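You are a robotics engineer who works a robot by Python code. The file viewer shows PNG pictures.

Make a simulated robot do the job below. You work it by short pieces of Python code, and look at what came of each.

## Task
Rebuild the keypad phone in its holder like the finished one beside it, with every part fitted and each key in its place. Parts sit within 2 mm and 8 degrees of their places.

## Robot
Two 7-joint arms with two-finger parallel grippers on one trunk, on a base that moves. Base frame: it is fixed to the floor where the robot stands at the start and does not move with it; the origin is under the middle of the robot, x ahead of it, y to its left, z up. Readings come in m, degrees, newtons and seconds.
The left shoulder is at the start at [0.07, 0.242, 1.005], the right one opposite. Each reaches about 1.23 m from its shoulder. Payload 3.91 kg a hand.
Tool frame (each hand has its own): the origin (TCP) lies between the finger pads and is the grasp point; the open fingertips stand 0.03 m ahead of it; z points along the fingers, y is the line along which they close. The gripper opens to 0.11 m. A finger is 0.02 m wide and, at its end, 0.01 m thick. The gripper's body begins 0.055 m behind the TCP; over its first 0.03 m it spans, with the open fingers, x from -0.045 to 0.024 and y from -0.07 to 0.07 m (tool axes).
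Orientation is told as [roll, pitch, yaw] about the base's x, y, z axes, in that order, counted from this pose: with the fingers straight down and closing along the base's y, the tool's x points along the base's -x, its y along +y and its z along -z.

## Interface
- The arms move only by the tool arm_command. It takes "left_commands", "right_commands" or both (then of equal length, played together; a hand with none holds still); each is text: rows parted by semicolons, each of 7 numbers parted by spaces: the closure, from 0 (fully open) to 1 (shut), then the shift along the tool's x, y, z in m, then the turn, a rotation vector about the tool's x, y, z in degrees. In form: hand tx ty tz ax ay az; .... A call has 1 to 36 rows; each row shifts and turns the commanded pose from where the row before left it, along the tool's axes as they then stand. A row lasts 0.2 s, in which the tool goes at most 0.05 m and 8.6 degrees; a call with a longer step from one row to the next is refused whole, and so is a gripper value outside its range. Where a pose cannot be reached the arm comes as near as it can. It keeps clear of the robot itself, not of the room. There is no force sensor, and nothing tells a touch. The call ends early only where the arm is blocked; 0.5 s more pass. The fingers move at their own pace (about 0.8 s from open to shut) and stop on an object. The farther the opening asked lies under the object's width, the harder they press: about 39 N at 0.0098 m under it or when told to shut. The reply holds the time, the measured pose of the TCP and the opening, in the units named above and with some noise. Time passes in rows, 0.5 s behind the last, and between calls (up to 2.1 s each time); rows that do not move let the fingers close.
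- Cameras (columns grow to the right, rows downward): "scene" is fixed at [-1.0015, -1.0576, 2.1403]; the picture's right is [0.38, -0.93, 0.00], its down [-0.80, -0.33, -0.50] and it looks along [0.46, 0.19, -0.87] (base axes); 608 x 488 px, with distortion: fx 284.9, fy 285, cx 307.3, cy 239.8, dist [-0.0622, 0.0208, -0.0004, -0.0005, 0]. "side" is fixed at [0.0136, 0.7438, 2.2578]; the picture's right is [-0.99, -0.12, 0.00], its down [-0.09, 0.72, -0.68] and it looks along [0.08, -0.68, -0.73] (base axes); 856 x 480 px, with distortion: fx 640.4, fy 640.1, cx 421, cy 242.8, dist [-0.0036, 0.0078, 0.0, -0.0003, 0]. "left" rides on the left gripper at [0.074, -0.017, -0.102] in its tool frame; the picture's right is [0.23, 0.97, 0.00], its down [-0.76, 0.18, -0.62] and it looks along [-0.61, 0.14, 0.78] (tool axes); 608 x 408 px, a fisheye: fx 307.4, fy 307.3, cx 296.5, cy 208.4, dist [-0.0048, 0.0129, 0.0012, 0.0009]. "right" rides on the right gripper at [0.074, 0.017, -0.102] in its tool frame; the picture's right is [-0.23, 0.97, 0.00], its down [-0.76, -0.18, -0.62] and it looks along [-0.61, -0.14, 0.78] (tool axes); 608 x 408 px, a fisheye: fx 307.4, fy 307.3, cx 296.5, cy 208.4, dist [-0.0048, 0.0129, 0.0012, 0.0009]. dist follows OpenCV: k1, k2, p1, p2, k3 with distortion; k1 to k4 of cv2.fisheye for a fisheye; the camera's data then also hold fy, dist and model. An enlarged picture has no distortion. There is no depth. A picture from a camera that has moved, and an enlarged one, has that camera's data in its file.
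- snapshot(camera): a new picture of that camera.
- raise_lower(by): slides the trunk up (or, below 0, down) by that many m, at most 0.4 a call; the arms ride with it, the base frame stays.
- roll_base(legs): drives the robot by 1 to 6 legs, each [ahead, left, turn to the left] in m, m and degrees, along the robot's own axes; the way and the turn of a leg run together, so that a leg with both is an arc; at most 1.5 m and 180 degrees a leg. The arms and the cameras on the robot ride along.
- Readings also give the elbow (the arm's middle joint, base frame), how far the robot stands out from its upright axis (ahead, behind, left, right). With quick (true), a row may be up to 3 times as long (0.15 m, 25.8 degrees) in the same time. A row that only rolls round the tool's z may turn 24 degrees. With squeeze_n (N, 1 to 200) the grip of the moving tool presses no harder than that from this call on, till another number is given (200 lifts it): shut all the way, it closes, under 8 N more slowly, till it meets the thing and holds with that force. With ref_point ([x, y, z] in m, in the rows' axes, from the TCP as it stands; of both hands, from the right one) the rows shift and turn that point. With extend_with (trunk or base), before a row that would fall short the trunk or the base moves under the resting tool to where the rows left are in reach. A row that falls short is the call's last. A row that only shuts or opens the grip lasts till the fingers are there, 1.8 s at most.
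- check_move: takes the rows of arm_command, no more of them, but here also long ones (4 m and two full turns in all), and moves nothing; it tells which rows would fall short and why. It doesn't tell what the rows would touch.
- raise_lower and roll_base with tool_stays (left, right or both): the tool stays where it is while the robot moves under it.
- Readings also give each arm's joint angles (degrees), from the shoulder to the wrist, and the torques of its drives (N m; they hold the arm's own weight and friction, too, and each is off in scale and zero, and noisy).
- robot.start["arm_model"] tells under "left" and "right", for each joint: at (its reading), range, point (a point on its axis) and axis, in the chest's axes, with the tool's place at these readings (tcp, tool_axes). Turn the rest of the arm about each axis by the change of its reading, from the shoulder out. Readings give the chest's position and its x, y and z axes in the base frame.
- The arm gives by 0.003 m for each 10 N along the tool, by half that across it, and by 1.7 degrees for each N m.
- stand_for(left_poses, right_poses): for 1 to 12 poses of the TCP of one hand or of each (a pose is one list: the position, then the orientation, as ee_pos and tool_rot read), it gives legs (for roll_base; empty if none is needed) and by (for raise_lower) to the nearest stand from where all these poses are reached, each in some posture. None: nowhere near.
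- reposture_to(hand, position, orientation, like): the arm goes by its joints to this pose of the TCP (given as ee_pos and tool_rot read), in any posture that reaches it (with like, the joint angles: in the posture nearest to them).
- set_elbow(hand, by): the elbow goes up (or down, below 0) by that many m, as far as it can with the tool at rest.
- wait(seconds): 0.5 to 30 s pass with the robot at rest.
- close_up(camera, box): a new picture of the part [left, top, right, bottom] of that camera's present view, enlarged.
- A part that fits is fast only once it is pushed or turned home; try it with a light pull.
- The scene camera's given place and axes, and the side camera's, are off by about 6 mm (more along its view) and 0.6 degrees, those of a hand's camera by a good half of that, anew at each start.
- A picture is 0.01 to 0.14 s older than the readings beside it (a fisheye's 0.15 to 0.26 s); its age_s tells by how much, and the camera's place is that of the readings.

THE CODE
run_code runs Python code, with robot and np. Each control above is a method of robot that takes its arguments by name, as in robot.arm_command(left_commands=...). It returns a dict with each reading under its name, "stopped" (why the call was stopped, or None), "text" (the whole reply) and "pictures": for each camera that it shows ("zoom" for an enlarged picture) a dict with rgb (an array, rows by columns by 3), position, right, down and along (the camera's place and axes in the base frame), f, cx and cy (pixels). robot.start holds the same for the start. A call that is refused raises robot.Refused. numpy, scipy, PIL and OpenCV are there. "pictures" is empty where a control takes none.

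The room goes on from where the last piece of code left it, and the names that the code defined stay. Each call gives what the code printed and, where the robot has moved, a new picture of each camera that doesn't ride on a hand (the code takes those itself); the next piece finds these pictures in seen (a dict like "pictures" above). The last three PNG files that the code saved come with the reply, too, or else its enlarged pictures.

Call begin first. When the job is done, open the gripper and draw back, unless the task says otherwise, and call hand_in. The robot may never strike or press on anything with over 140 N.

Request:
begin()

```text
The code runs in /workdir/runs/start0.
clock: 0.0
left_ee_pos: [0.8224, -0.0494, 1.0817]
left_tool_rot: [0.1, 0.0, 0.1]
left_width: 0.1103
left_joint angles: [100.0, 17.0, -74.4, 80.3, -83.6, 109.3, -114.3]
left_joint torques: [39.77, 0.8, 6.28, -3.72, -0.35, 0.33, -0.56]
left_elbow: [0.5877, 0.3639, 1.1061]
right_ee_pos: [0.4995, -0.5476, 1.0773]
right_tool_rot: [0.0, 0.1, -0.1]
right_width: 0.1099
right_joint angles: [19.9, 110.5, -0.2, 120.5, 116.9, -96.9, 28.6]
right_joint torques: [12.53, 21.13, 18.71, -7.97, -0.88, 0.15, 0.47]
right_elbow: [0.0381, -0.7503, 1.1958]
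trunk travel left (down, up): [-0.45, 0.49]
robot x, y, heading: [0.0005, 0.0023, -0.2]
stands out: [0.884, 0.27, 0.454, 0.849]
chest position: [0.0084, -0.004, 1.0062]
chest axes: [[1.0, 0.0, -0.0079], [0.0, 1.0, 0.0039], [0.0079, -0.0039, 1.0]]
at 0 s; pictures: scene, side
```

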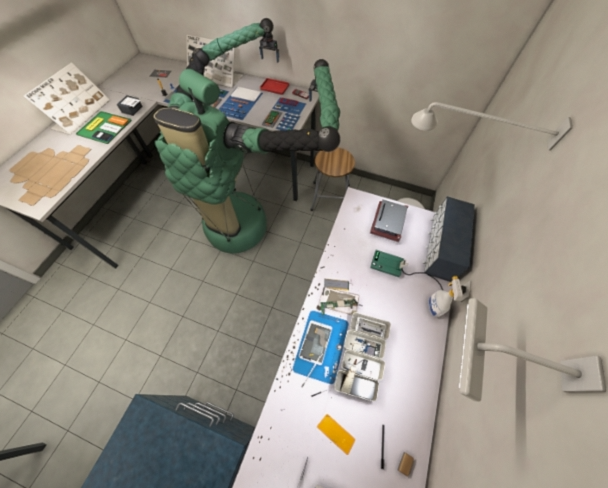

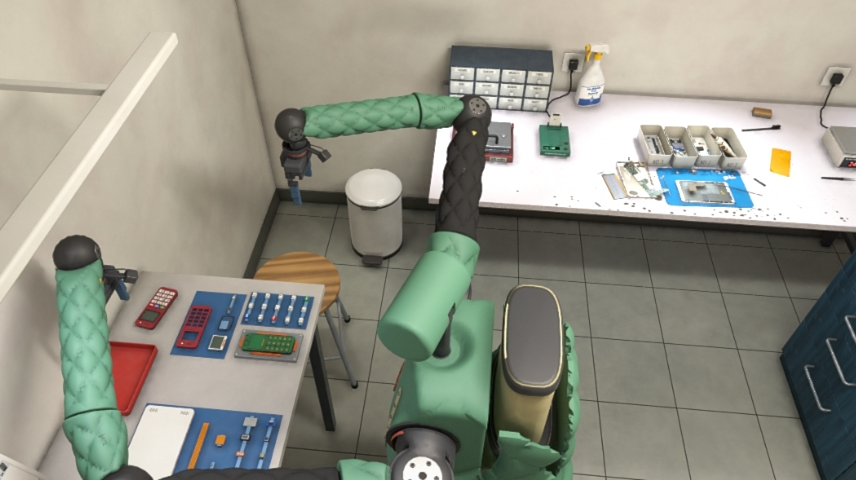

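```python
from PIL import Image
def save(p,name,scale=1):
    im=Image.fromarray(np.array(p['rgb']).astype('uint8'))
    if scale!=1: im=im.resize((int(im.width*scale),int(im.height*scale)),Image.LANCZOS)
    im.save(name)
print(robot.start.keys())
print(robot.start['arm_model'])
r=robot.close_up(camera='side',box=[120,270,330,380]); save(r['pictures']['zoom'],'a.png')
print(r['text'])
r=robot.snapshot(camera='left'); save(r['pictures']['left'],'b.png',2)
print({k:v for k,v in r['pictures']['left'].items() if k!='rgb'})
r=robot.snapshot(camera='right'); save(r['pictures']['right'],'c.png',2)
```

```text
dict_keys(['stopped', 'text', 'clock', 'left_ee_pos', 'left_tool_rot', 'left_width', 'left_joint angles', 'left_joint torques', 'left_elbow', 'right_ee_pos', 'right_tool_rot', 'right_width', 'right_joint angles', 'right_joint torques', 'right_elbow', 'trunk travel left (down, up)', 'robot x, y, heading', 'stands out', 'chest position', 'chest axes', 'pictures', 'arm_model'])
{'left': {'at': [99.97, 17.0, -74.44, 80.35, -83.57, 109.35, -114.28], 'range': [[-66.0, 170.0], [-23.0, 147.0], [-147.0, 147.0], [2.0, 144.0], [-164.0, 164.0], [-115.0, 115.0], [-172.0, 172.0]], 'point': [[0.0621, 0.1598, 0.0006], [0.0621, 0.2464, 0.0003], [0.2147, 0.294, 0.0281], [0.5792, 0.3707, 0.105], [0.6734, 0.2501, 0.1641], [0.8034, -0.0411, 0.2804], [0.8042, -0.0414, 0.2254]], 'axis': [[0.0, -1.0, 0.0039], [-0.1809, 0.0038, 0.9835], [-0.9405, -0.293, -0.1718], [0.2514, -0.2602, -0.9323], [-0.383, 0.8579, -0.3426], [0.9115, 0.4112, 0.0109], [-0.0149, 0.0066, 0.9999]], 'slides': [False, False, False, False, False, False, False], 'tcp': [0.8062, -0.0423, 0.0904], 'tool_axes': [[-0.9999, -0.0001, -0.0149], [0.0, 1.0, -0.0066], [0.0149, -0.0066, -0.9999]]}, 'right': {'at': [19.95, 110.45, -0.19,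 120.55, 116.93, -96.87, 28.58], 'range': [[-66.0, 170.0], [-23.0, 147.0], [-147.0, 147.0], [2.0, 144.0], [-164.0, 164.0], [-115.0, 115.0], [-172.0, 172.0]], 'point': [[0.0621, -0.152, 0.0018], [0.0621, -0.2386, 0.0022], [0.0423, -0.3904, 0.0559], [0.031, -0.7446, 0.1941], [0.1838, -0.6985, 0.2319], [0.4792, -0.537, 0.2757], [0.48, -0.5374, 0.2207]], 'axis': [[0.0, -1.0, 0.0039], [-0.9373, -0.0013, -0.3485], [-0.1218, -0.9357, 0.3312], [-0.3234, 0.3529, 0.878], [0.8701, 0.4757, 0.1293], [0.4781, -0.8782, 0.0132], [0.0148, -0.007, -0.9999]], 'slides': [False, False, False, False, False, False, False], 'tcp': [0.482, -0.5384, 0.0858], 'tool_axes': [[-0.9999, 0.0001, -0.0148], [0.0002, 1.0, -0.007], [0.0148, -0.007, -0.9999]]}}
4.07 times; it has an f, cx and cy of its own
{'position': array([ 0.7506, -0.068 ,  1.1829]), 'right': array([-2.275e-01,  9.738e-01,  7.000e-04]), 'down': array([0.7609, 0.1773, 0.6241]), 'along': array([ 0.6077,  0.1425, -0.7813]), 'f': 307.4, 'cx': 296.5, 'cy': 208.4, 'fy': 307.3, 'dist': array([-0.0048,  0.0129,  0.0012,  0.0009]), 'model': 'fisheye', 'age_s': 0.237}
at 0 s; pictures: a.png, b.png, c.png
```

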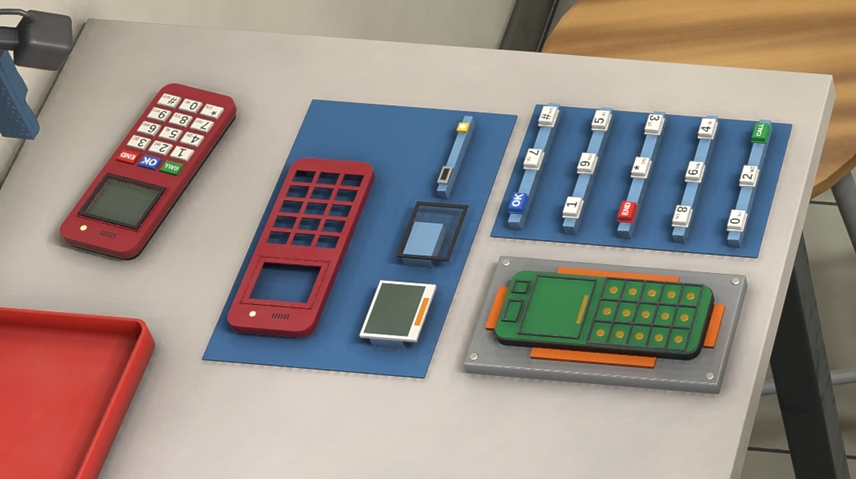

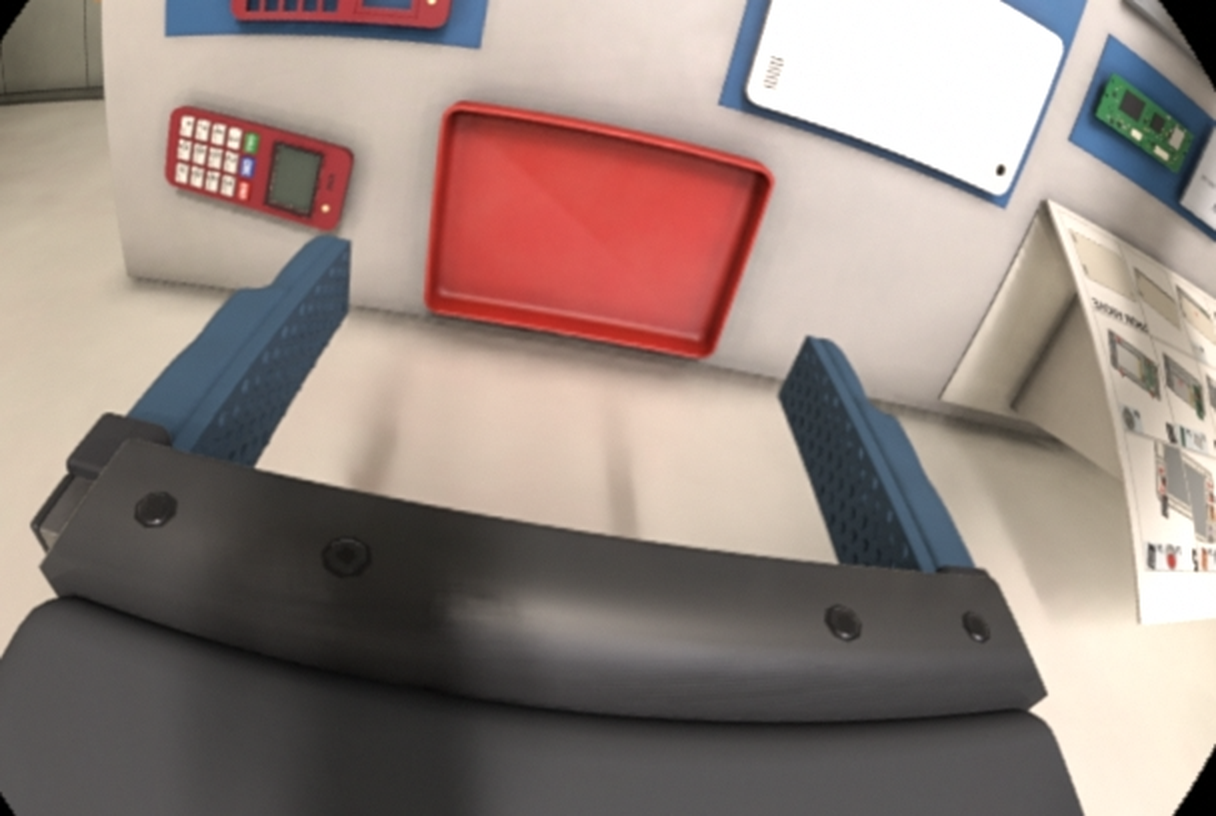

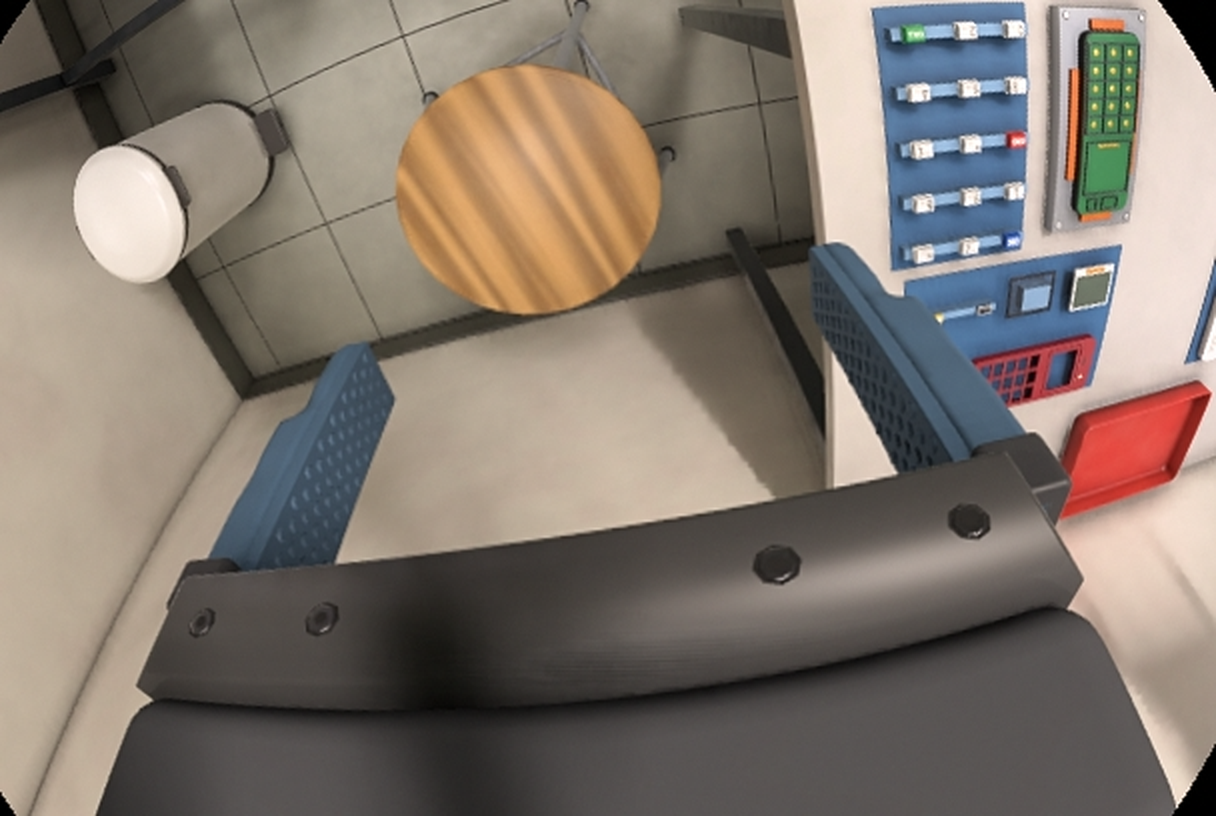

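```python
r=robot.close_up(camera='side',box=[125,280,240,345]); save(r['pictures']['zoom'],'a.png',1.5)
r=robot.close_up(camera='side',box=[220,285,320,368]); save(r['pictures']['zoom'],'b.png',1.5)
r=robot.close_up(camera='left',box=[70,40,190,130]); save(r['pictures']['zoom'],'c.png',1.5)
print(r['text'],{k:v for k,v in r['pictures']['zoom'].items() if k!='rgb'})
```

```text
2.96 times; it has an f, cx and cy of its own {'position': array([ 0.7506, -0.068 ,  1.1829]), 'right': array([-2.275e-01,  9.738e-01,  7.000e-04]), 'down': array([0.7609, 0.1773, 0.6241]), 'along': array([ 0.6077,  0.1425, -0.7813]), 'f': 909.7, 'cx': 943.9, 'cy': 778.7, 'age_s': 0.237}
at 0 s; pictures: a.png, b.png, c.png
```

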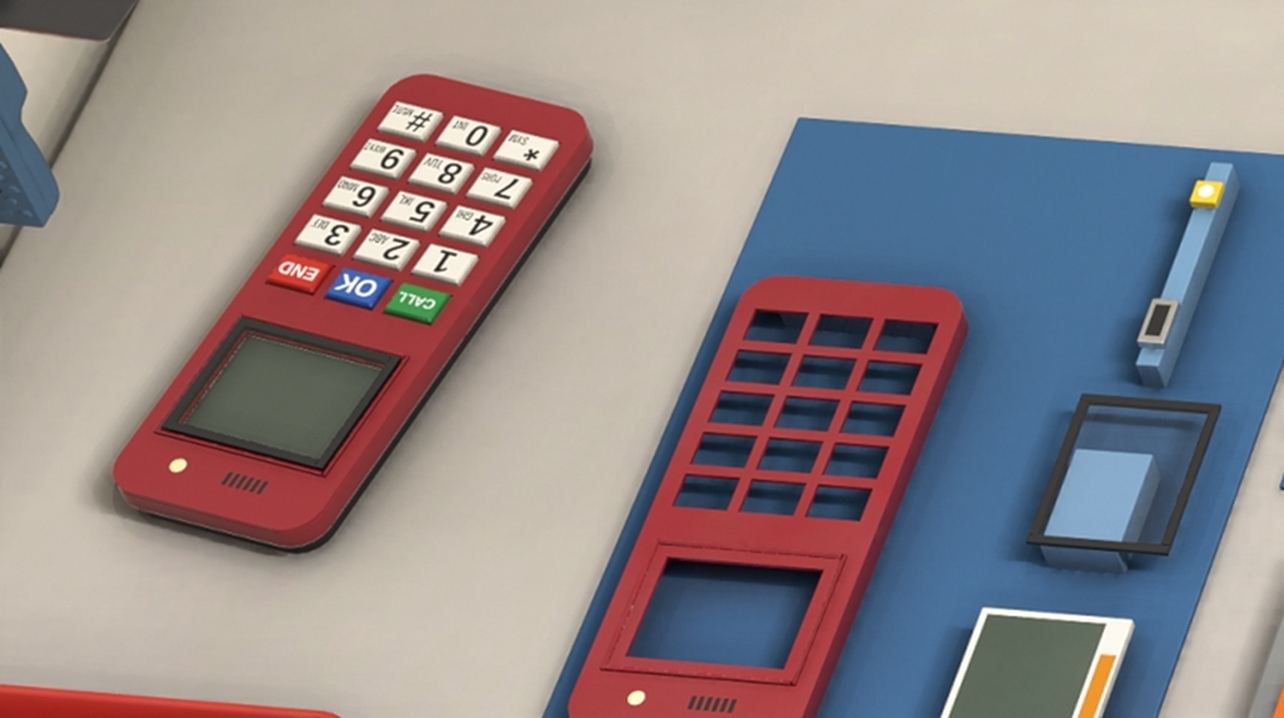

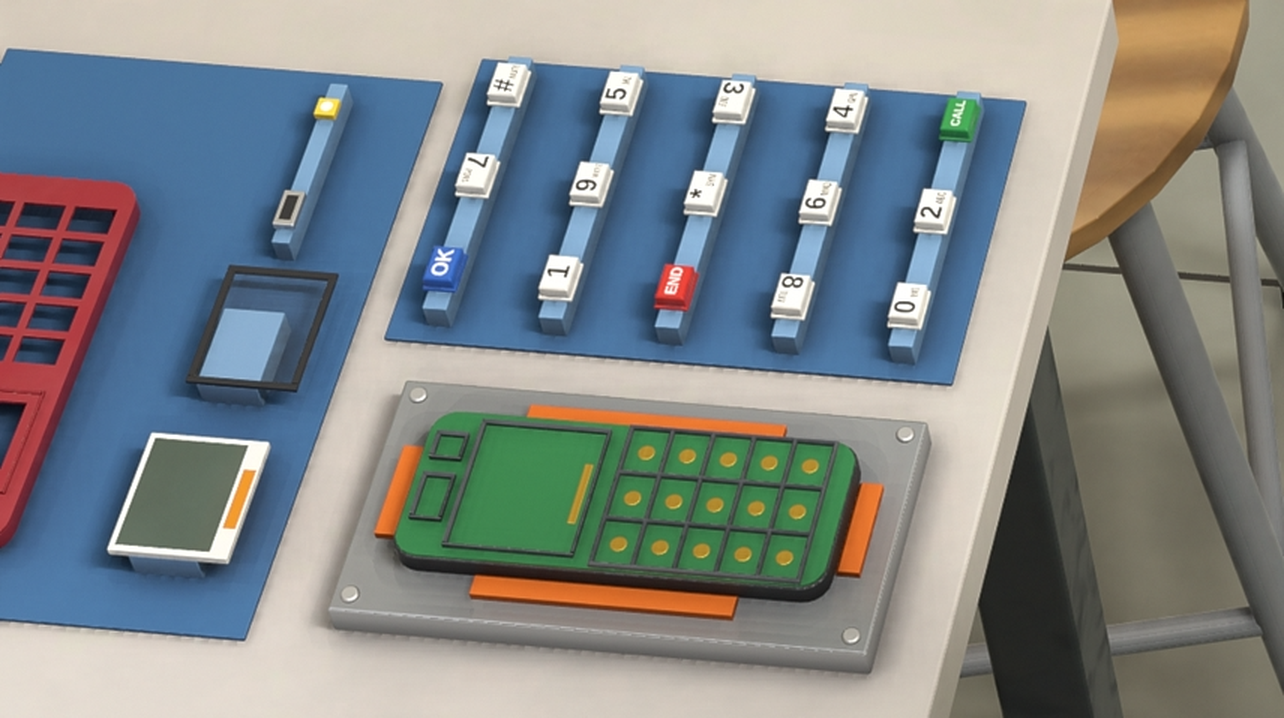

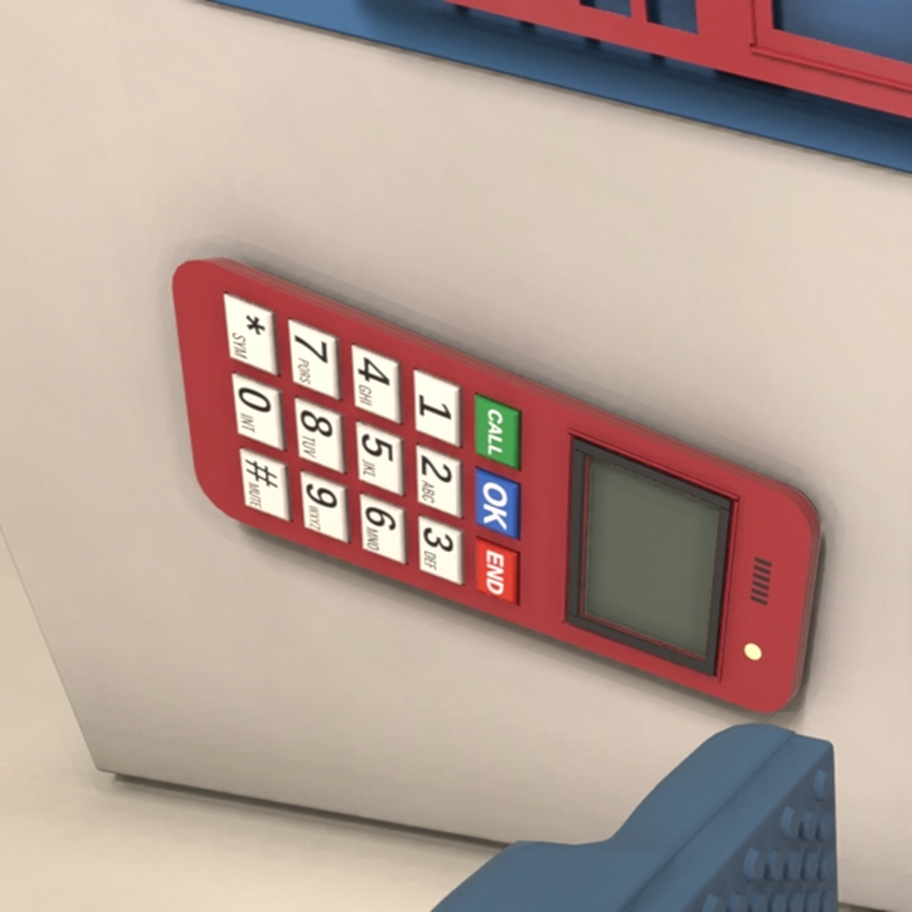

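```python
import cv2, pickle, time
from scipy.spatial.transform import Rotation as Rot
from scipy.optimize import least_squares
np.set_printoptions(precision=4,suppress=True,linewidth=160)
R0=np.diag([-1.,1,-1])
def rpy2R(r): return Rot.from_euler('xyz',r,degrees=True).as_matrix()@R0
def R2rpy(R): return Rot.from_matrix(R@R0).as_euler('xyz',degrees=True)
def camR(p): return np.array([p['right'],p['down'],p['along']]).T
def ray(p,uv):
    uv=np.array(uv,float).reshape(-1,1,2)
    K=np.array([[p['f'],0,p['cx']],[0,p.get('fy',p['f']),p['cy']],[0,0,1]],float)
    if p.get('model')=='fisheye': n=cv2.fisheye.undistortPoints(uv,K,np.array(p['dist'],float))
    elif 'dist' in p: n=cv2.undistortPoints(uv,K,np.array(p['dist'],float))
    else: n=(uv-[p['cx'],p['cy']])/p['f']
    n=n.reshape(-1,2); d=np.c_[n,np.ones(len(n))]@camR(p).T
    return d/np.linalg.norm(d,axis=1)[:,None]
def proj(p,X):
    X=np.array(X,float).reshape(-1,3); c=(X-p['position'])@camR(p)
    K=np.array([[p['f'],0,p['cx']],[0,p.get('fy',p['f']),p['cy']],[0,0,1]],float)
    if p.get('model')=='fisheye': return cv2.fisheye.projectPoints(c.reshape(-1,1,3),np.zeros(3),np.zeros(3),K,np.array(p['dist'],float))[0].reshape(-1,2)
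    if 'dist' in p: return cv2.projectPoints(c,np.zeros(3),np.zeros(3),K,np.array(p['dist'],float))[0].reshape(-1,2)
    return c[:,:2]/c[:,2:]*p['f']+[p['cx'],p['cy']]
def onz(p,uv,z):
    d=ray(p,uv); o=np.array(p['position']); return o+d*((z-o[2])/d[:,2])[:,None]
def tri(obs):
    A=np.zeros((3,3));b=np.zeros(3)
    for p,uv in obs:
        d=ray(p,uv)[0];M=np.eye(3)-np.outer(d,d);A+=M;b+=M@p['position']
    X=np.linalg.solve(A,b)
    return X,[float(np.linalg.norm(np.cross(ray(p,uv)[0],X-p['position']))) for p,uv in obs]
S=robot.close_up(camera='side',box=[220,285,320,368])['pictures']['zoom']
Rr=robot.snapshot(camera='right')['pictures']['right']
print(S['rgb'].shape)
for n,a,b in [('CALL',(958,114),(912,33)),('OK',(443,263),(1013,240)),('screw',(418,395),(1056,217)),('screw',(349,593),(1128,215)),('screw',(905,434),(1066,15)),('led',(327,105),(940,318))]:
    print(n,tri([(S,np.array(a)/1.5),(Rr,np.array(b)/2)]))
```

```text
(479, 856, 3)
CALL (array([ 0.4705, -0.3426,  0.8155]), [0.004570802906683511, 0.004570802906683733])
OK (array([ 0.6206, -0.2606,  0.8169]), [0.003744071936305969, 0.0037440719363061423])
screw (array([ 0.6123, -0.2135,  0.8098]), [0.006766607239216115, 0.006766607239216388])
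screw (array([ 0.6113, -0.1371,  0.8146]), [0.004291153454948726, 0.0042911534549486706])
screw (array([ 0.4575, -0.2177,  0.8129]), [0.004044759433892933, 0.0040447594338928455])
led (array([ 0.6796, -0.3199,  0.8146]), [0.00354759084447895, 0.003547590844478647])
at 0 s; pictures: 008_zoom.png
```

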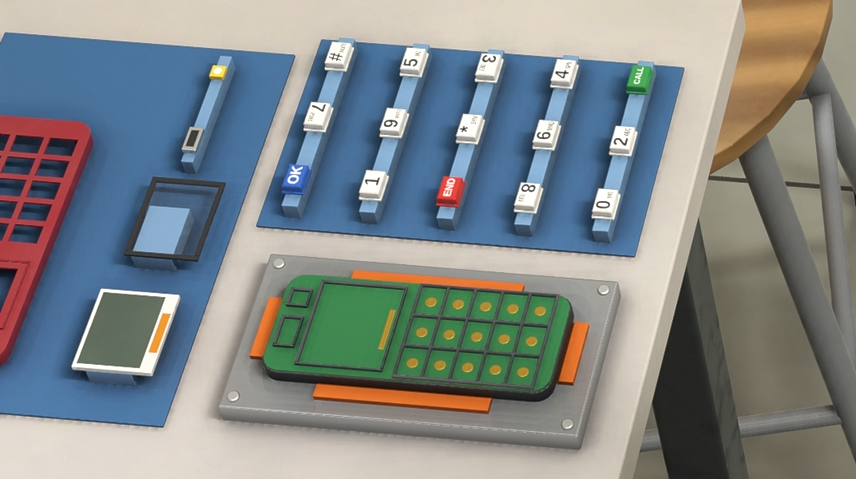

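```python
CMD={}; GR={'left':0.,'right':0.}; LAST={}
def meas(r,h): return np.array(r[h+'_ee_pos']),rpy2R(r[h+'_tool_rot'])
CMD['left']=(np.array([0.8224,-0.0494,1.0817]),rpy2R([0,0,0]))
CMD['right']=(np.array([0.4995,-0.5476,1.0773]),rpy2R([0,0,0]))
def mkrows(p0,Ra,p1,Rb,g,step=0.03,astep=7.5,nmin=1):
    rv=Rot.from_matrix(Ra.T@Rb).as_rotvec(); d=p1-p0
    n=int(max(nmin,np.ceil(np.linalg.norm(d)/step-1e-9),np.ceil(np.degrees(np.linalg.norm(rv))/astep-1e-9)))
    rows=[];R=Ra
    for i in range(n):
        t=R.T@(d/n); a=np.degrees(rv/n)
        rows.append([g,*t,*a]); R=R@Rot.from_rotvec(rv/n).as_matrix()
    return rows
def fmt(rows): return '; '.join(' '.join('%.6f'%v for v in r) for r in rows)
def send(h,rows,**kw):
    global LAST
    for i in range(0,len(rows),36):
        r=robot.arm_command(**{h+'_commands':fmt(rows[i:i+36])},**kw); LAST=r
        if r['stopped']: print('STOPPED',r['stopped']); break
    return r
def go(h,p=None,rpy=None,g=None,step=0.03,astep=7.5,R=None,hold=0,verbose=True,**kw):
    p0,Ra=CMD[h]
    p1=p0 if p is None else np.array(p,float)
    Rb=R if R is not None else (Ra if rpy is None else rpy2R(rpy))
    if g is not None: GR[h]=g
    rows=mkrows(p0,Ra,p1,Rb,GR[h],step,astep)+[[GR[h],0,0,0,0,0,0]]*hold
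    r=send(h,rows,**kw)
    CMD[h]=(p1,Rb)
    if r['stopped']: CMD[h]=meas(r,h); print(r['text'])
    if verbose: print(h,'t=%.1f'%r['clock'],'err mm',(np.array(r[h+'_ee_pos'])-p1)*1000,'pos',np.array(r[h+'_ee_pos']),'rot',r[h+'_tool_rot'],'w',r[h+'_width'])
    return r
def chk(h,p,rpy):
    p0,Ra=CMD[h]; rows=mkrows(p0,Ra,np.array(p,float),rpy2R(rpy),GR[h],0.1,20)
    return robot.check_move(**{h+'_commands':fmt(rows)})['text']
print(chk('right',[0.53,-0.25,0.95],[0,0,0]))
r=go('right',[0.53,-0.25,0.95],[0,0,0])
print(r['text'])
r=robot.snapshot(camera='right'); save(r['pictures']['right'],'c.png',2); print(r['text']); print(r.keys())
```

```text
every row is in reach
right t=3.5 err mm [-0.2  2.8  0.3] pos [ 0.5298 -0.2472  0.9503] rot [0.1, 0.1, -0.1] w 0.1099
clock: 3.5
left_ee_pos: [0.8223, -0.0497, 1.0817]
left_tool_rot: [0.1, 0.1, 0.1]
left_width: 0.1103
left_joint angles: [100.1, 16.8, -74.5, 80.3, -83.5, 109.5, -114.1]
left_joint torques: [39.44, 0.0, 5.9, -2.98, -0.37, 0.27, -0.66]
left_elbow: [0.5891, 0.3644, 1.1087]
right_ee_pos: [0.5298, -0.2472, 0.9503]
right_tool_rot: [0.1, 0.1, -0.1]
right_width: 0.1099
right_joint angles: [-23.2, 134.1, 31.5, 134.7, 120.6, -63.5, 58.6]
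right_joint torques: [24.95, 9.48, 13.45, -9.54, -0.92, 0.52, 0.21]
right_elbow: [0.2525, -0.6179, 1.3524]
right joints allow a turn about the tool's z of: [120.0, -240.0]
trunk travel left (down, up): [-0.45, 0.49]
robot x, y, heading: [0.0005, 0.0023, -0.2]
stands out: [0.884, 0.27, 0.454, 0.715]
chest position: [0.0092, -0.0013, 1.0038]
chest axes: [[1.0, 0.0001, -0.009], [-0.0001, 1.0, 0.0023], [0.009, -0.0023, 1.0]]
taken
dict_keys(['stopped', 'text', 'taken', 'pictures'])
at 3 s; pictures: scene, side, c.png
```

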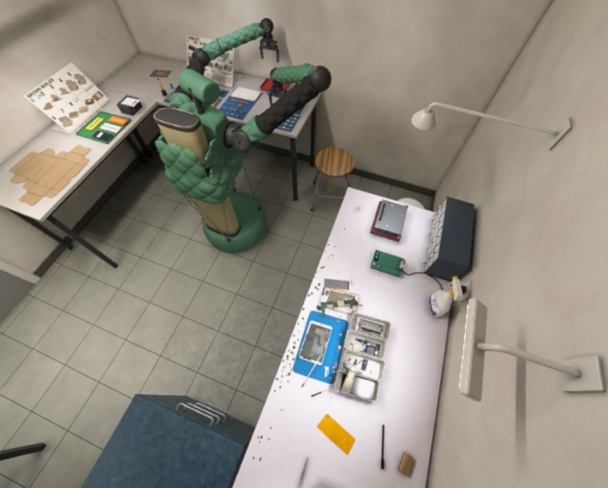

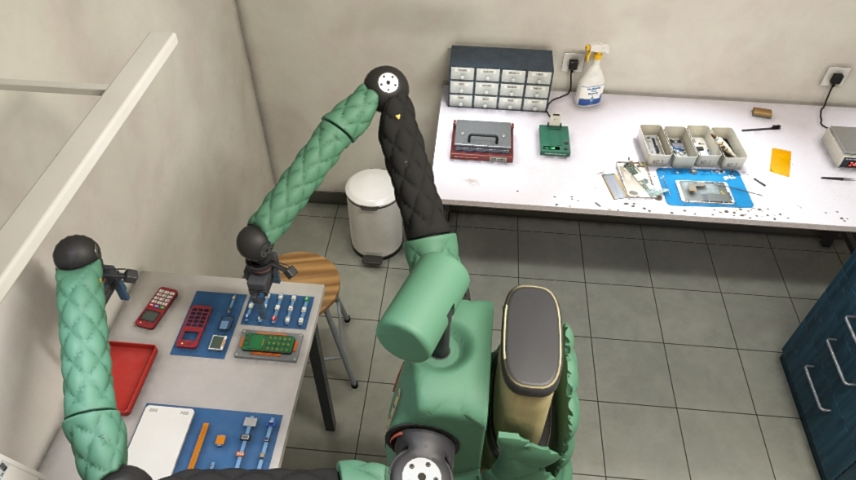

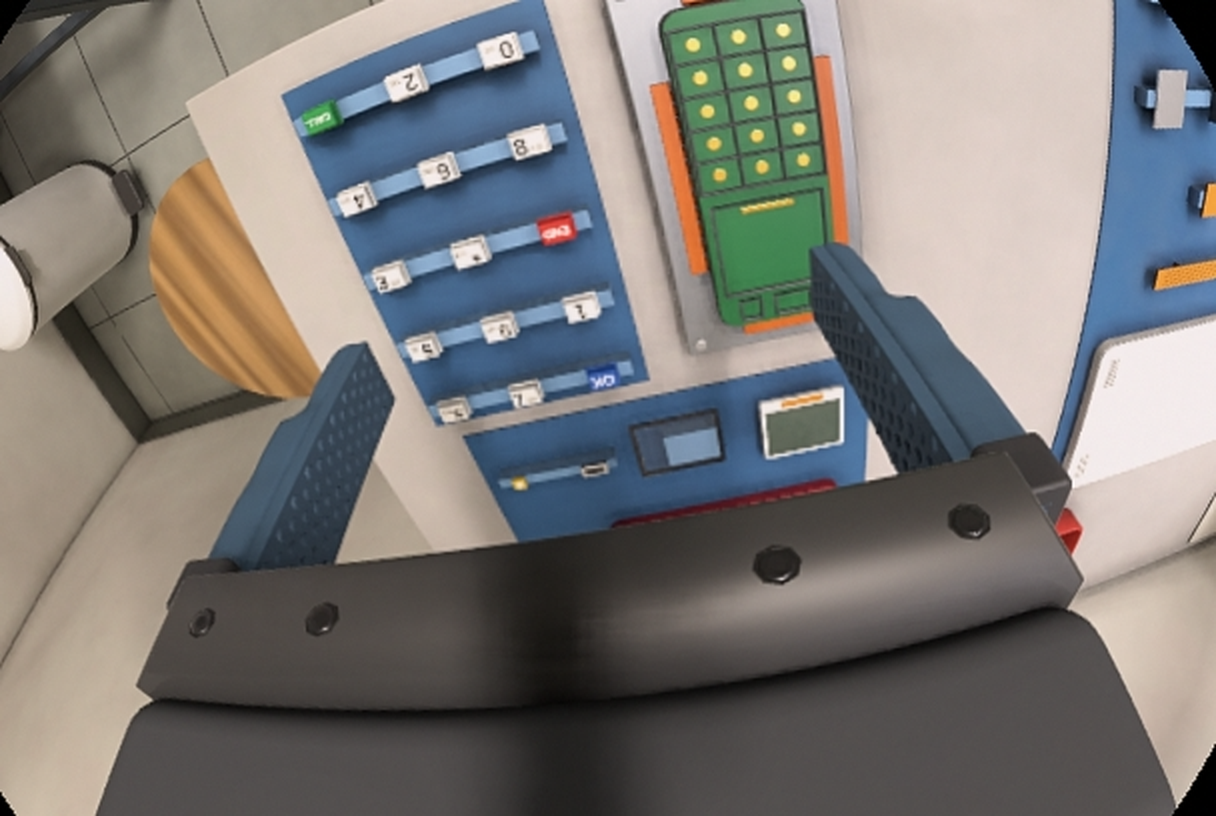

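```python
t=time.time()
for i in range(5):
    r=robot.wait(seconds=0.5); p=robot.snapshot(camera='right')['pictures']['right']
    print(r['right_ee_pos'],r['right_tool_rot'],r['right_width'],p['position'],p['along'],r['chest position'],time.time()-t)
r=go('right',[0.53,-0.2528,0.95])
r=go('right',[0.53,-0.2528,0.95])
r=go('right',[0.53,-0.2528,0.95])
print(time.time()-t)
```

```text
[0.53, -0.2472, 0.9501] [0.1, 0.1, -0.1] 0.1099 [ 0.4558 -0.2307  1.0533] [ 0.6049 -0.1408 -0.7838] [0.0093, -0.0013, 1.0038] 1.640575885772705
[0.53, -0.2472, 0.9502] [0.1, 0.1, -0.1] 0.1099 [ 0.4558 -0.2308  1.0533] [ 0.6049 -0.1408 -0.7837] [0.0093, -0.0013, 1.0038] 3.10231351852417
[0.53, -0.2472, 0.9502] [0.1, 0.1, -0.1] 0.1099 [ 0.4558 -0.2308  1.0533] [ 0.6049 -0.1408 -0.7837] [0.0093, -0.0013, 1.0038] 4.599421977996826
[0.53, -0.2472, 0.9502] [0.1, 0.1, -0.1] 0.1099 [ 0.4558 -0.2308  1.0533] [ 0.6049 -0.1408 -0.7837] [0.0093, -0.0013, 1.0038] 6.18258261680603
[0.53, -0.2472, 0.9502] [0.1, 0.1, -0.1] 0.1099 [ 0.4558 -0.2307  1.0533] [ 0.6049 -0.1408 -0.7837] [0.0093, -0.0013, 1.0038] 7.876525640487671
right t=6.7 err mm [-1.6  2.1  1.3] pos [ 0.5284 -0.2507  0.9513] rot [0.1, 0.1, -0.1] w 0.1099
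right t=7.3 err mm [-1.6  2.2  1.3] pos [ 0.5284 -0.2506  0.9513] rot [0.1, 0.1, -0.1] w 0.1099
right t=7.6 err mm [-1.5  2.2  1.3] pos [ 0.5285 -0.2506  0.9513] rot [0.1, 0.1, -0.1] w 0.1099
9.104233026504517
at 8 s; pictures: scene, side
```

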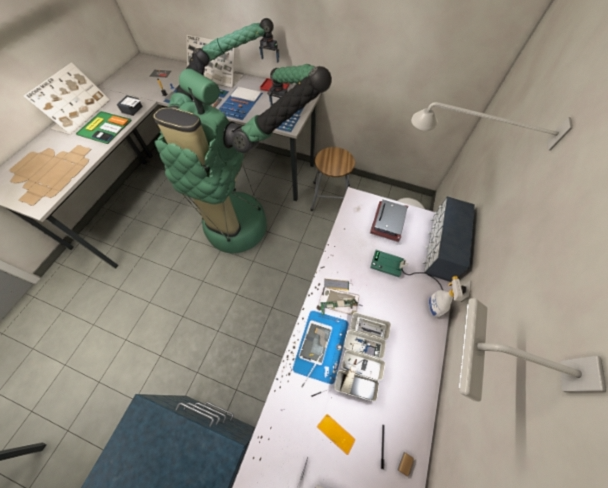

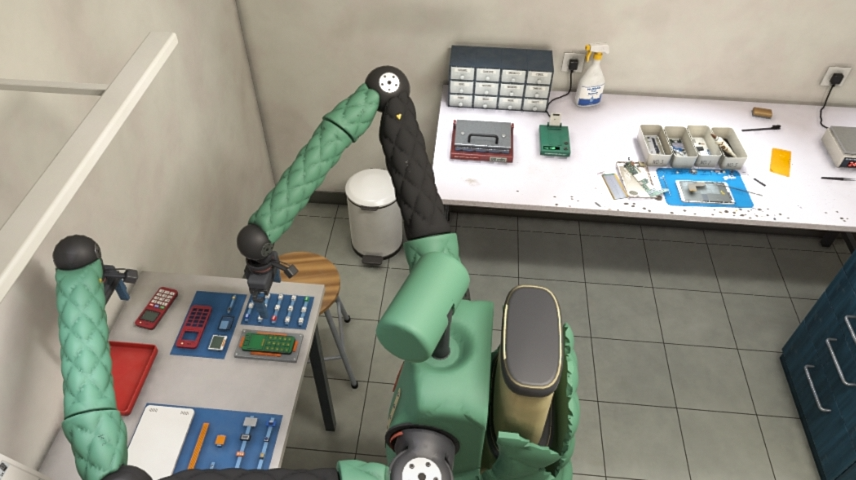

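```python
prev=np.array(LAST['right_ee_pos'])
for d in [(1,0,0),(1,0,0),(1,0,0),(-1,0,0),(-1,0,0),(-1,0,0),(0,1,0),(0,1,0),(0,-1,0),(0,-1,0),(0,0,-1),(0,0,-1),(0,0,1),(0,0,1),(0,0,-10),(0,0,-10),(0,0,20),(.3,0,0),(.3,0,0),(0,.3,0),(0,.3,0)]:
    r=go('right',CMD['right'][0]+np.array(d)/1000,verbose=False)
    q=np.array(r['right_ee_pos']); print(d,'moved',(q-prev)*1000,'err',(q-CMD['right'][0])*1000,r['right_tool_rot'],r['chest position'],r['right_joint angles']); prev=q
```

```text
(1, 0, 0) moved [0. 0. 0.] err [-2.5  2.2  1.3] [0.1, 0.1, -0.1] [0.0092, -0.0013, 1.0038] [-23.0, 133.8, 31.2, 134.7, 120.5, -63.7, 58.3]
(1, 0, 0) moved [ 2.  -0.9  0.3] err [-1.5  1.3  1.6] [0.1, 0.1, -0.1] [0.0093, -0.0013, 1.0038] [-23.1, 133.8, 31.3, 134.5, 120.5, -63.7, 58.2]
(1, 0, 0) moved [ 1.2  0.4 -0.4] err [-1.3  1.7  1.2] [0.1, 0.1, -0.1] [0.0092, -0.0013, 1.0038] [-23.2, 133.9, 31.3, 134.4, 120.5, -63.7, 58.2]
(-1, 0, 0) moved [-1.8  0.3 -0.6] err [-2.1  2.   0.6] [0.1, 0.1, -0.1] [0.0092, -0.0013, 1.0038] [-23.0, 133.9, 31.3, 134.5, 120.5, -63.7, 58.3]
(-1, 0, 0) moved [-0.5  0.5  0.3] err [-1.6  2.5  0.9] [0.1, 0.1, -0.1] [0.0092, -0.0013, 1.0038] [-23.0, 133.9, 31.3, 134.6, 120.6, -63.7, 58.3]
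(-1, 0, 0) moved [-1.4  0.6  0.6] err [-2.   3.1  1.5] [0.1, 0.1, -0.1] [0.0093, -0.0013, 1.0038] [-23.0, 133.9, 31.3, 134.7, 120.6, -63.7, 58.4]
(0, 1, 0) moved [-0.1  0.1  0.1] err [-2.1  2.2  1.6] [0.1, 0.1, -0.1] [0.0092, -0.0013, 1.0038] [-22.9, 133.9, 31.3, 134.7, 120.6, -63.7, 58.4]
(0, 1, 0) moved [ 0.4  1.1 -0.9] err [-1.7  2.3  0.7] [0.1, 0.1, -0.1] [0.0092, -0.0013, 1.0038] [-23.0, 134.0, 31.4, 134.7, 120.6, -63.6, 58.5]
(0, -1, 0) moved [-0.4 -1.3  0.7] err [-2.1  2.   1.4] [0.1, 0.1, -0.1] [0.0093, -0.0013, 1.0038] [-23.0, 133.9, 31.3, 134.7, 120.5, -63.6, 58.4]
(0, -1, 0) moved [-0.3 -0.3  0.5] err [-2.4  2.7  1.9] [0.1, 0.1, -0.1] [0.0093, -0.0012, 1.0038] [-22.9, 133.8, 31.2, 134.7, 120.5, -63.7, 58.4]
(0, 0, -1) moved [ 1.2 -0.3 -2. ] err [-1.2  2.4  0.9] [0.1, 0.1, -0.1] [0.0093, -0.0012, 1.0038] [-23.0, 133.8, 31.2, 134.7, 120.4, -63.6, 58.4]
(0, 0, -1) moved [-0.1 -1.8 -1.1] err [-1.3  0.6  0.8] [0.1, 0.1, -0.1] [0.0093, -0.0013, 1.0038] [-23.0, 133.8, 31.1, 134.8, 120.3, -63.6, 58.4]
(0, 0, 1) moved [-0.3  1.8  1.1] err [-1.6  2.4  0.9] [0.1, 0.1, -0.1] [0.0092, -0.0013, 1.0038] [-23.0, 133.9, 31.2, 134.7, 120.4, -63.5, 58.4]
(0, 0, 1) moved [-0.2 -0.4  0.4] err [-1.8  2.   0.3] [0.1, 0.1, -0.1] [0.0093, -0.0013, 1.0038] [-23.0, 133.8, 31.2, 134.8, 120.4, -63.6, 58.4]
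(0, 0, -10) moved [ 0.3  0.2 -8.8] err [-1.5  2.2  1.5] [0.1, 0.1, -0.1] [0.0095, -0.0013, 1.0038] [-23.6, 134.0, 30.7, 135.0, 119.5, -62.7, 58.8]
(0, 0, -10) moved [ 0.9 -0.2 -9.9] err [-0.6  2.   1.6] [0.1, 0.2, -0.1] [0.0097, -0.0012, 1.0038] [-24.5, 134.3, 30.3, 135.4, 118.5, -61.7, 59.4]
(0, 0, 20) moved [-1.3  0.1 20.3] err [-1.9  2.1  1.9] [0.1, 0.1, -0.1] [0.0088, -0.0012, 1.0038] [-22.8, 133.9, 31.1, 134.8, 120.5, -63.5, 58.3]
(0.3, 0, 0) moved [0.2 0.1 0.4] err [-2.   2.2  2.3] [0.1, 0.1, -0.1] [0.0092, -0.0013, 1.0038] [-22.8, 133.9, 31.1, 134.7, 120.6, -63.6, 58.3]
(0.3, 0, 0) moved [-1.4 -0.1  0.1] err [-3.7  2.1  2.4] [0.1, 0.1, -0.1] [0.0093, -0.0013, 1.0038] [-22.9, 133.9, 31.1, 134.7, 120.5, -63.5, 58.3]
(0, 0.3, 0) moved [-0.1  0.   0.1] err [-3.8  1.8  2.5] [0.1, 0.1, -0.1] [0.0092, -0.0013, 1.0038] [-22.9, 133.9, 31.1, 134.7, 120.5, -63.5, 58.3]
(0, 0.3, 0) moved [ 3.1  0.7 -1.4] err [-0.7  2.2  1.1] [0.1, 0.1, -0.1] [0.0093, -0.0012, 1.0038] [-22.9, 134.1, 31.2, 134.6, 120.6, -63.5, 58.3]
at 18 s; pictures: scene, side
```

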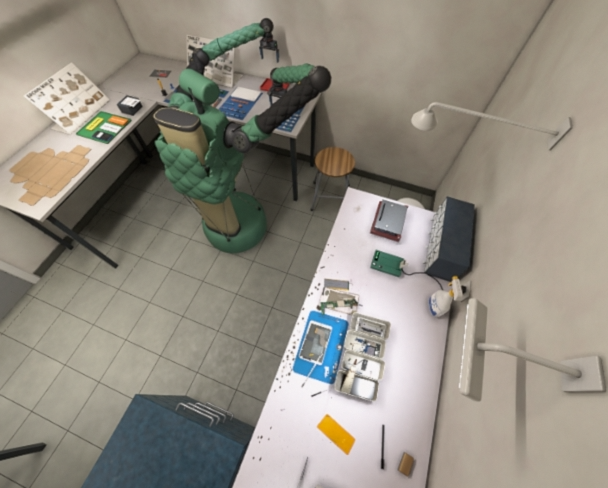

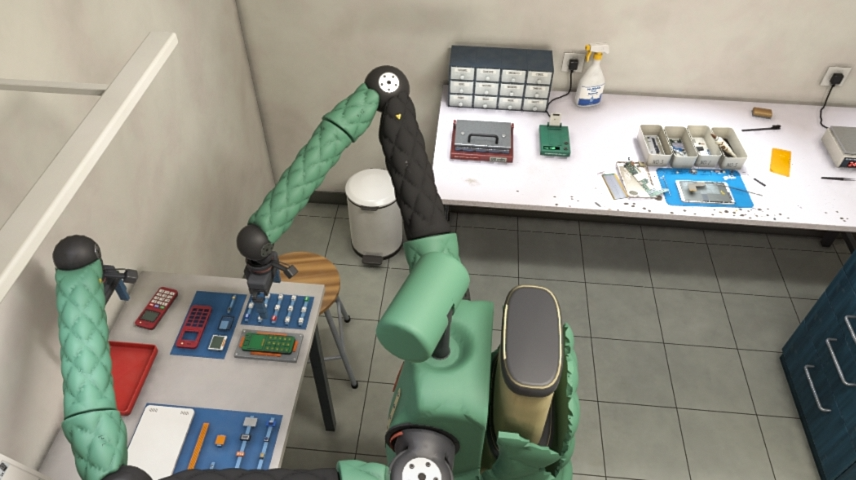

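```python
def zoom(cam,box):
    return robot.close_up(camera=cam,box=[int(round(b)) for b in box])['pictures']['zoom']
def dots(p):
    im=np.array(p['rgb']).astype(np.uint8); hsv=cv2.cvtColor(im,cv2.COLOR_RGB2HSV)
    m=((hsv[...,0]>18)&(hsv[...,0]<36)&(hsv[...,1]>90)&(hsv[...,2]>120)).astype(np.uint8)
    n,l,st,c=cv2.connectedComponentsWithStats(m)
    return np.array([c[i] for i in range(1,n) if st[i,4]>80 and 0.6<st[i,2]/st[i,3]<1.7 and st[i,4]>0.6*st[i,2]*st[i,3]])
for d in [(0,0,0),(.3,0,0),(-.3,0,0),(0,.3,0),(0,-.3,0),(0,0,.3),(0,0,-.3),(.3,0,0),(-.3,0,0)]:
    r=go('right',CMD['right'][0]+np.array(d)/1000,verbose=False)
    p=zoom('right',[320,0,430,110]); c=dots(p)
    X=onz(p,c,0.817)
    print(np.array(r['right_ee_pos'])*1000,len(c),c.mean(0),X.mean(0)*1000)
save(p,'a.png')
```

```text
[ 528.9 -250.1  950.6] 15 [284.2575 334.4437] [ 505.6177 -178.9501  817.    ]
[ 528.9 -250.   950.7] 15 [285.1924 334.619 ] [ 505.6867 -178.6162  817.    ]
[ 528.9 -250.   950.7] 15 [284.8943 334.5783] [ 505.6809 -178.7672  817.    ]
[ 528.9 -250.   950.7] 15 [284.8509 334.6702] [ 505.6776 -178.6803  817.    ]
[ 528.9 -250.   950.7] 15 [284.8649 334.7672] [ 505.6965 -178.6759  817.    ]
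[ 528.9 -250.   950.7] 15 [284.887  334.5127] [ 505.6549 -178.6717  817.    ]
[ 528.9 -250.   950.7] 15 [284.8764 334.8304] [ 505.7065 -178.7761  817.    ]
[ 530.  -248.9  952. ] 15 [284.8939 334.4869] [ 504.8769 -180.5562  817.    ]
[ 530.  -248.8  952. ] 15 [284.2523 329.8055] [ 504.0833 -180.6504  817.    ]
at 21 s; pictures: scene, side, a.png
```

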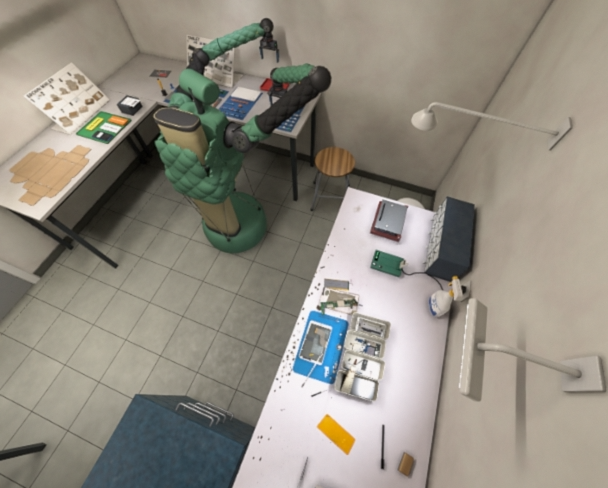

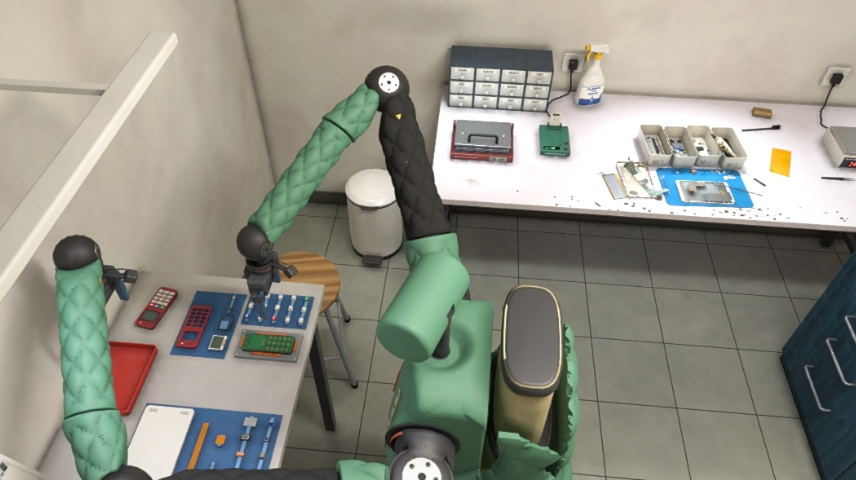

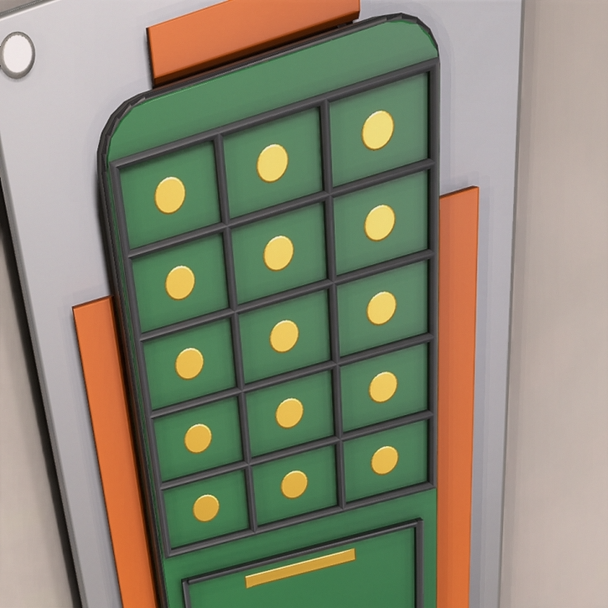

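```python
p0=zoom('right',[320,0,430,110]); c0=dots(p0).mean(0); X0=onz(p0,c0,0.817)[0]; q0=np.array(LAST['right_ee_pos']); C0=CMD['right'][0].copy()
for d in [(1,0,0),(1,0,0),(1,0,0),(-1,0,0),(-1,0,0),(-1,0,0),(0,1,0),(0,1,0),(0,-1,0),(0,-1,0),(.3,0,0),(.3,0,0),(.3,0,0),(.3,0,0),(-.3,0,0),(-.3,0,0),(-.3,0,0),(-.3,0,0)]:
    r=go('right',CMD['right'][0]+np.array(d)/1000,verbose=False); r=robot.wait(seconds=0.6)
    p=zoom('right',[320,0,430,110]); c=dots(p).mean(0)
    X=onz(p0,c,0.817)[0]
    print('cmd',(CMD['right'][0]-C0)*1000,'img',-(X-X0)[:2]*1000,'read',(np.array(r['right_ee_pos'])-q0)*1000,r['right_tool_rot'],'cam',(p['position']-p0['position'])*1000,np.degrees(Rot.from_matrix(camR(p)@camR(p0).T).as_rotvec()))
```

```text
cmd [1. 0. 0.] img [-0.0082  0.0051] read [0. 0. 0.] [0.1, 0.1, -0.1] cam [0. 0. 0.] [-0.0009 -0.0039 -0.    ]
cmd [2. 0. 0.] img [ 1.394 -0.039] read [ 0.3 -1.5 -1.6] [0.1, 0.1, -0.1] cam [1.9 1.1 0.8] [0.1222 0.0685 0.0072]
cmd [3. 0. 0.] img [ 2.799  -0.0675] read [ 2.  -1.5 -1.6] [0.1, 0.1, -0.1] cam [4.1 1.2 0.4] [-0.0466 -0.0726 -0.0526]
cmd [2. 0. 0.] img [ 1.886  -0.2129] read [ 1.9 -1.2 -0.7] [0.1, 0.1, -0.1] cam [2.  0.5 1.1] [-0.0182  0.1293  0.0491]
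cmd [1. 0. 0.] img [ 1.6889 -0.268 ] read [ 1.9 -1.1 -0.7] [0.1, 0.1, -0.1] cam [2.  0.6 1. ] [-0.0314  0.1392  0.0519]
cmd [0. 0. 0.] img [ 0.0301 -0.2632] read [-0.1 -1.  -0.6] [0.1, 0.1, -0.1] cam [0.8 0.3 0.7] [0.011  0.1176 0.0706]
cmd [0. 1. 0.] img [-0.517   0.3696] read [-1.2 -1.  -1.1] [0.1, 0.1, -0.1] cam [0.9 1.2 0.1] [-0.0092  0.0801 -0.0351]
cmd [0. 2. 0.] img [-0.2149  1.4108] read [-0.3  1.   0.3] [0.1, 0.1, -0.1] cam [1.1 1.3 0.5] [ 0.036   0.0823 -0.0167]
cmd [0. 1. 0.] img [-0.1786  1.4003] read [-0.3  1.   0.4] [0.1, 0.1, -0.1] cam [1.1 1.3 0.5] [ 0.0323  0.0791 -0.0167]
cmd [0. 0. 0.] img [-0.1498 -0.1817] read [-0.4 -2.3  1.1] [0.1, 0.1, -0.1] cam [0.5 1.4 1.6] [-0.0425 -0.0296 -0.0579]
cmd [0.3 0.  0. ] img [-0.1778 -0.1557] read [-0.4 -2.3  1.1] [0.1, 0.1, -0.1] cam [0.5 1.4 1.6] [-0.0397 -0.0302 -0.0579]
cmd [0.6 0.  0. ] img [ 0.4194 -0.3176] read [-0.3 -2.2 -1.2] [0.1, 0.1, -0.1] cam [0.6 0.5 1. ] [-0.0091  0.0253  0.0571]
cmd [0.9 0.  0. ] img [ 0.4072 -0.3165] read [-0.3 -2.2 -1.3] [0.1, 0.1, -0.1] cam [0.6 0.5 1. ] [-0.0036  0.0286  0.0549]
cmd [1.2 0.  0. ] img [ 0.3994 -0.319 ] read [-0.3 -2.2 -1.3] [0.1, 0.1, -0.1] cam [0.6 0.5 1. ] [-0.0082  0.0293  0.0571]
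cmd [0.9 0.  0. ] img [ 0.4923 -0.3281] read [-0.3 -2.2 -1.2] [0.1, 0.1, -0.1] cam [0.6 0.5 1. ] [-0.0036  0.0286  0.0549]
cmd [0.6 0.  0. ] img [ 0.4132 -0.3153] read [-0.3 -2.2 -1.2] [0.1, 0.1, -0.1] cam [0.6 0.5 1. ] [-0.0036  0.0286  0.0549]
cmd [0.3 0.  0. ] img [-0.1476  0.3192] read [-0.2  0.3 -1.6] [0.1, 0.1, -0.1] cam [0.4 1.2 1. ] [-0.0108 -0.0241  0.0495]
cmd [0. 0. 0.] img [-0.141   0.3131] read [-0.2  0.3 -1.6] [0.1, 0.1, -0.1] cam [0.4 1.2 1. ] [-0.0062 -0.0248  0.0474]
at 39 s; pictures: scene, side, 117_zoom.png, 120_zoom.png, 123_zoom.png
```

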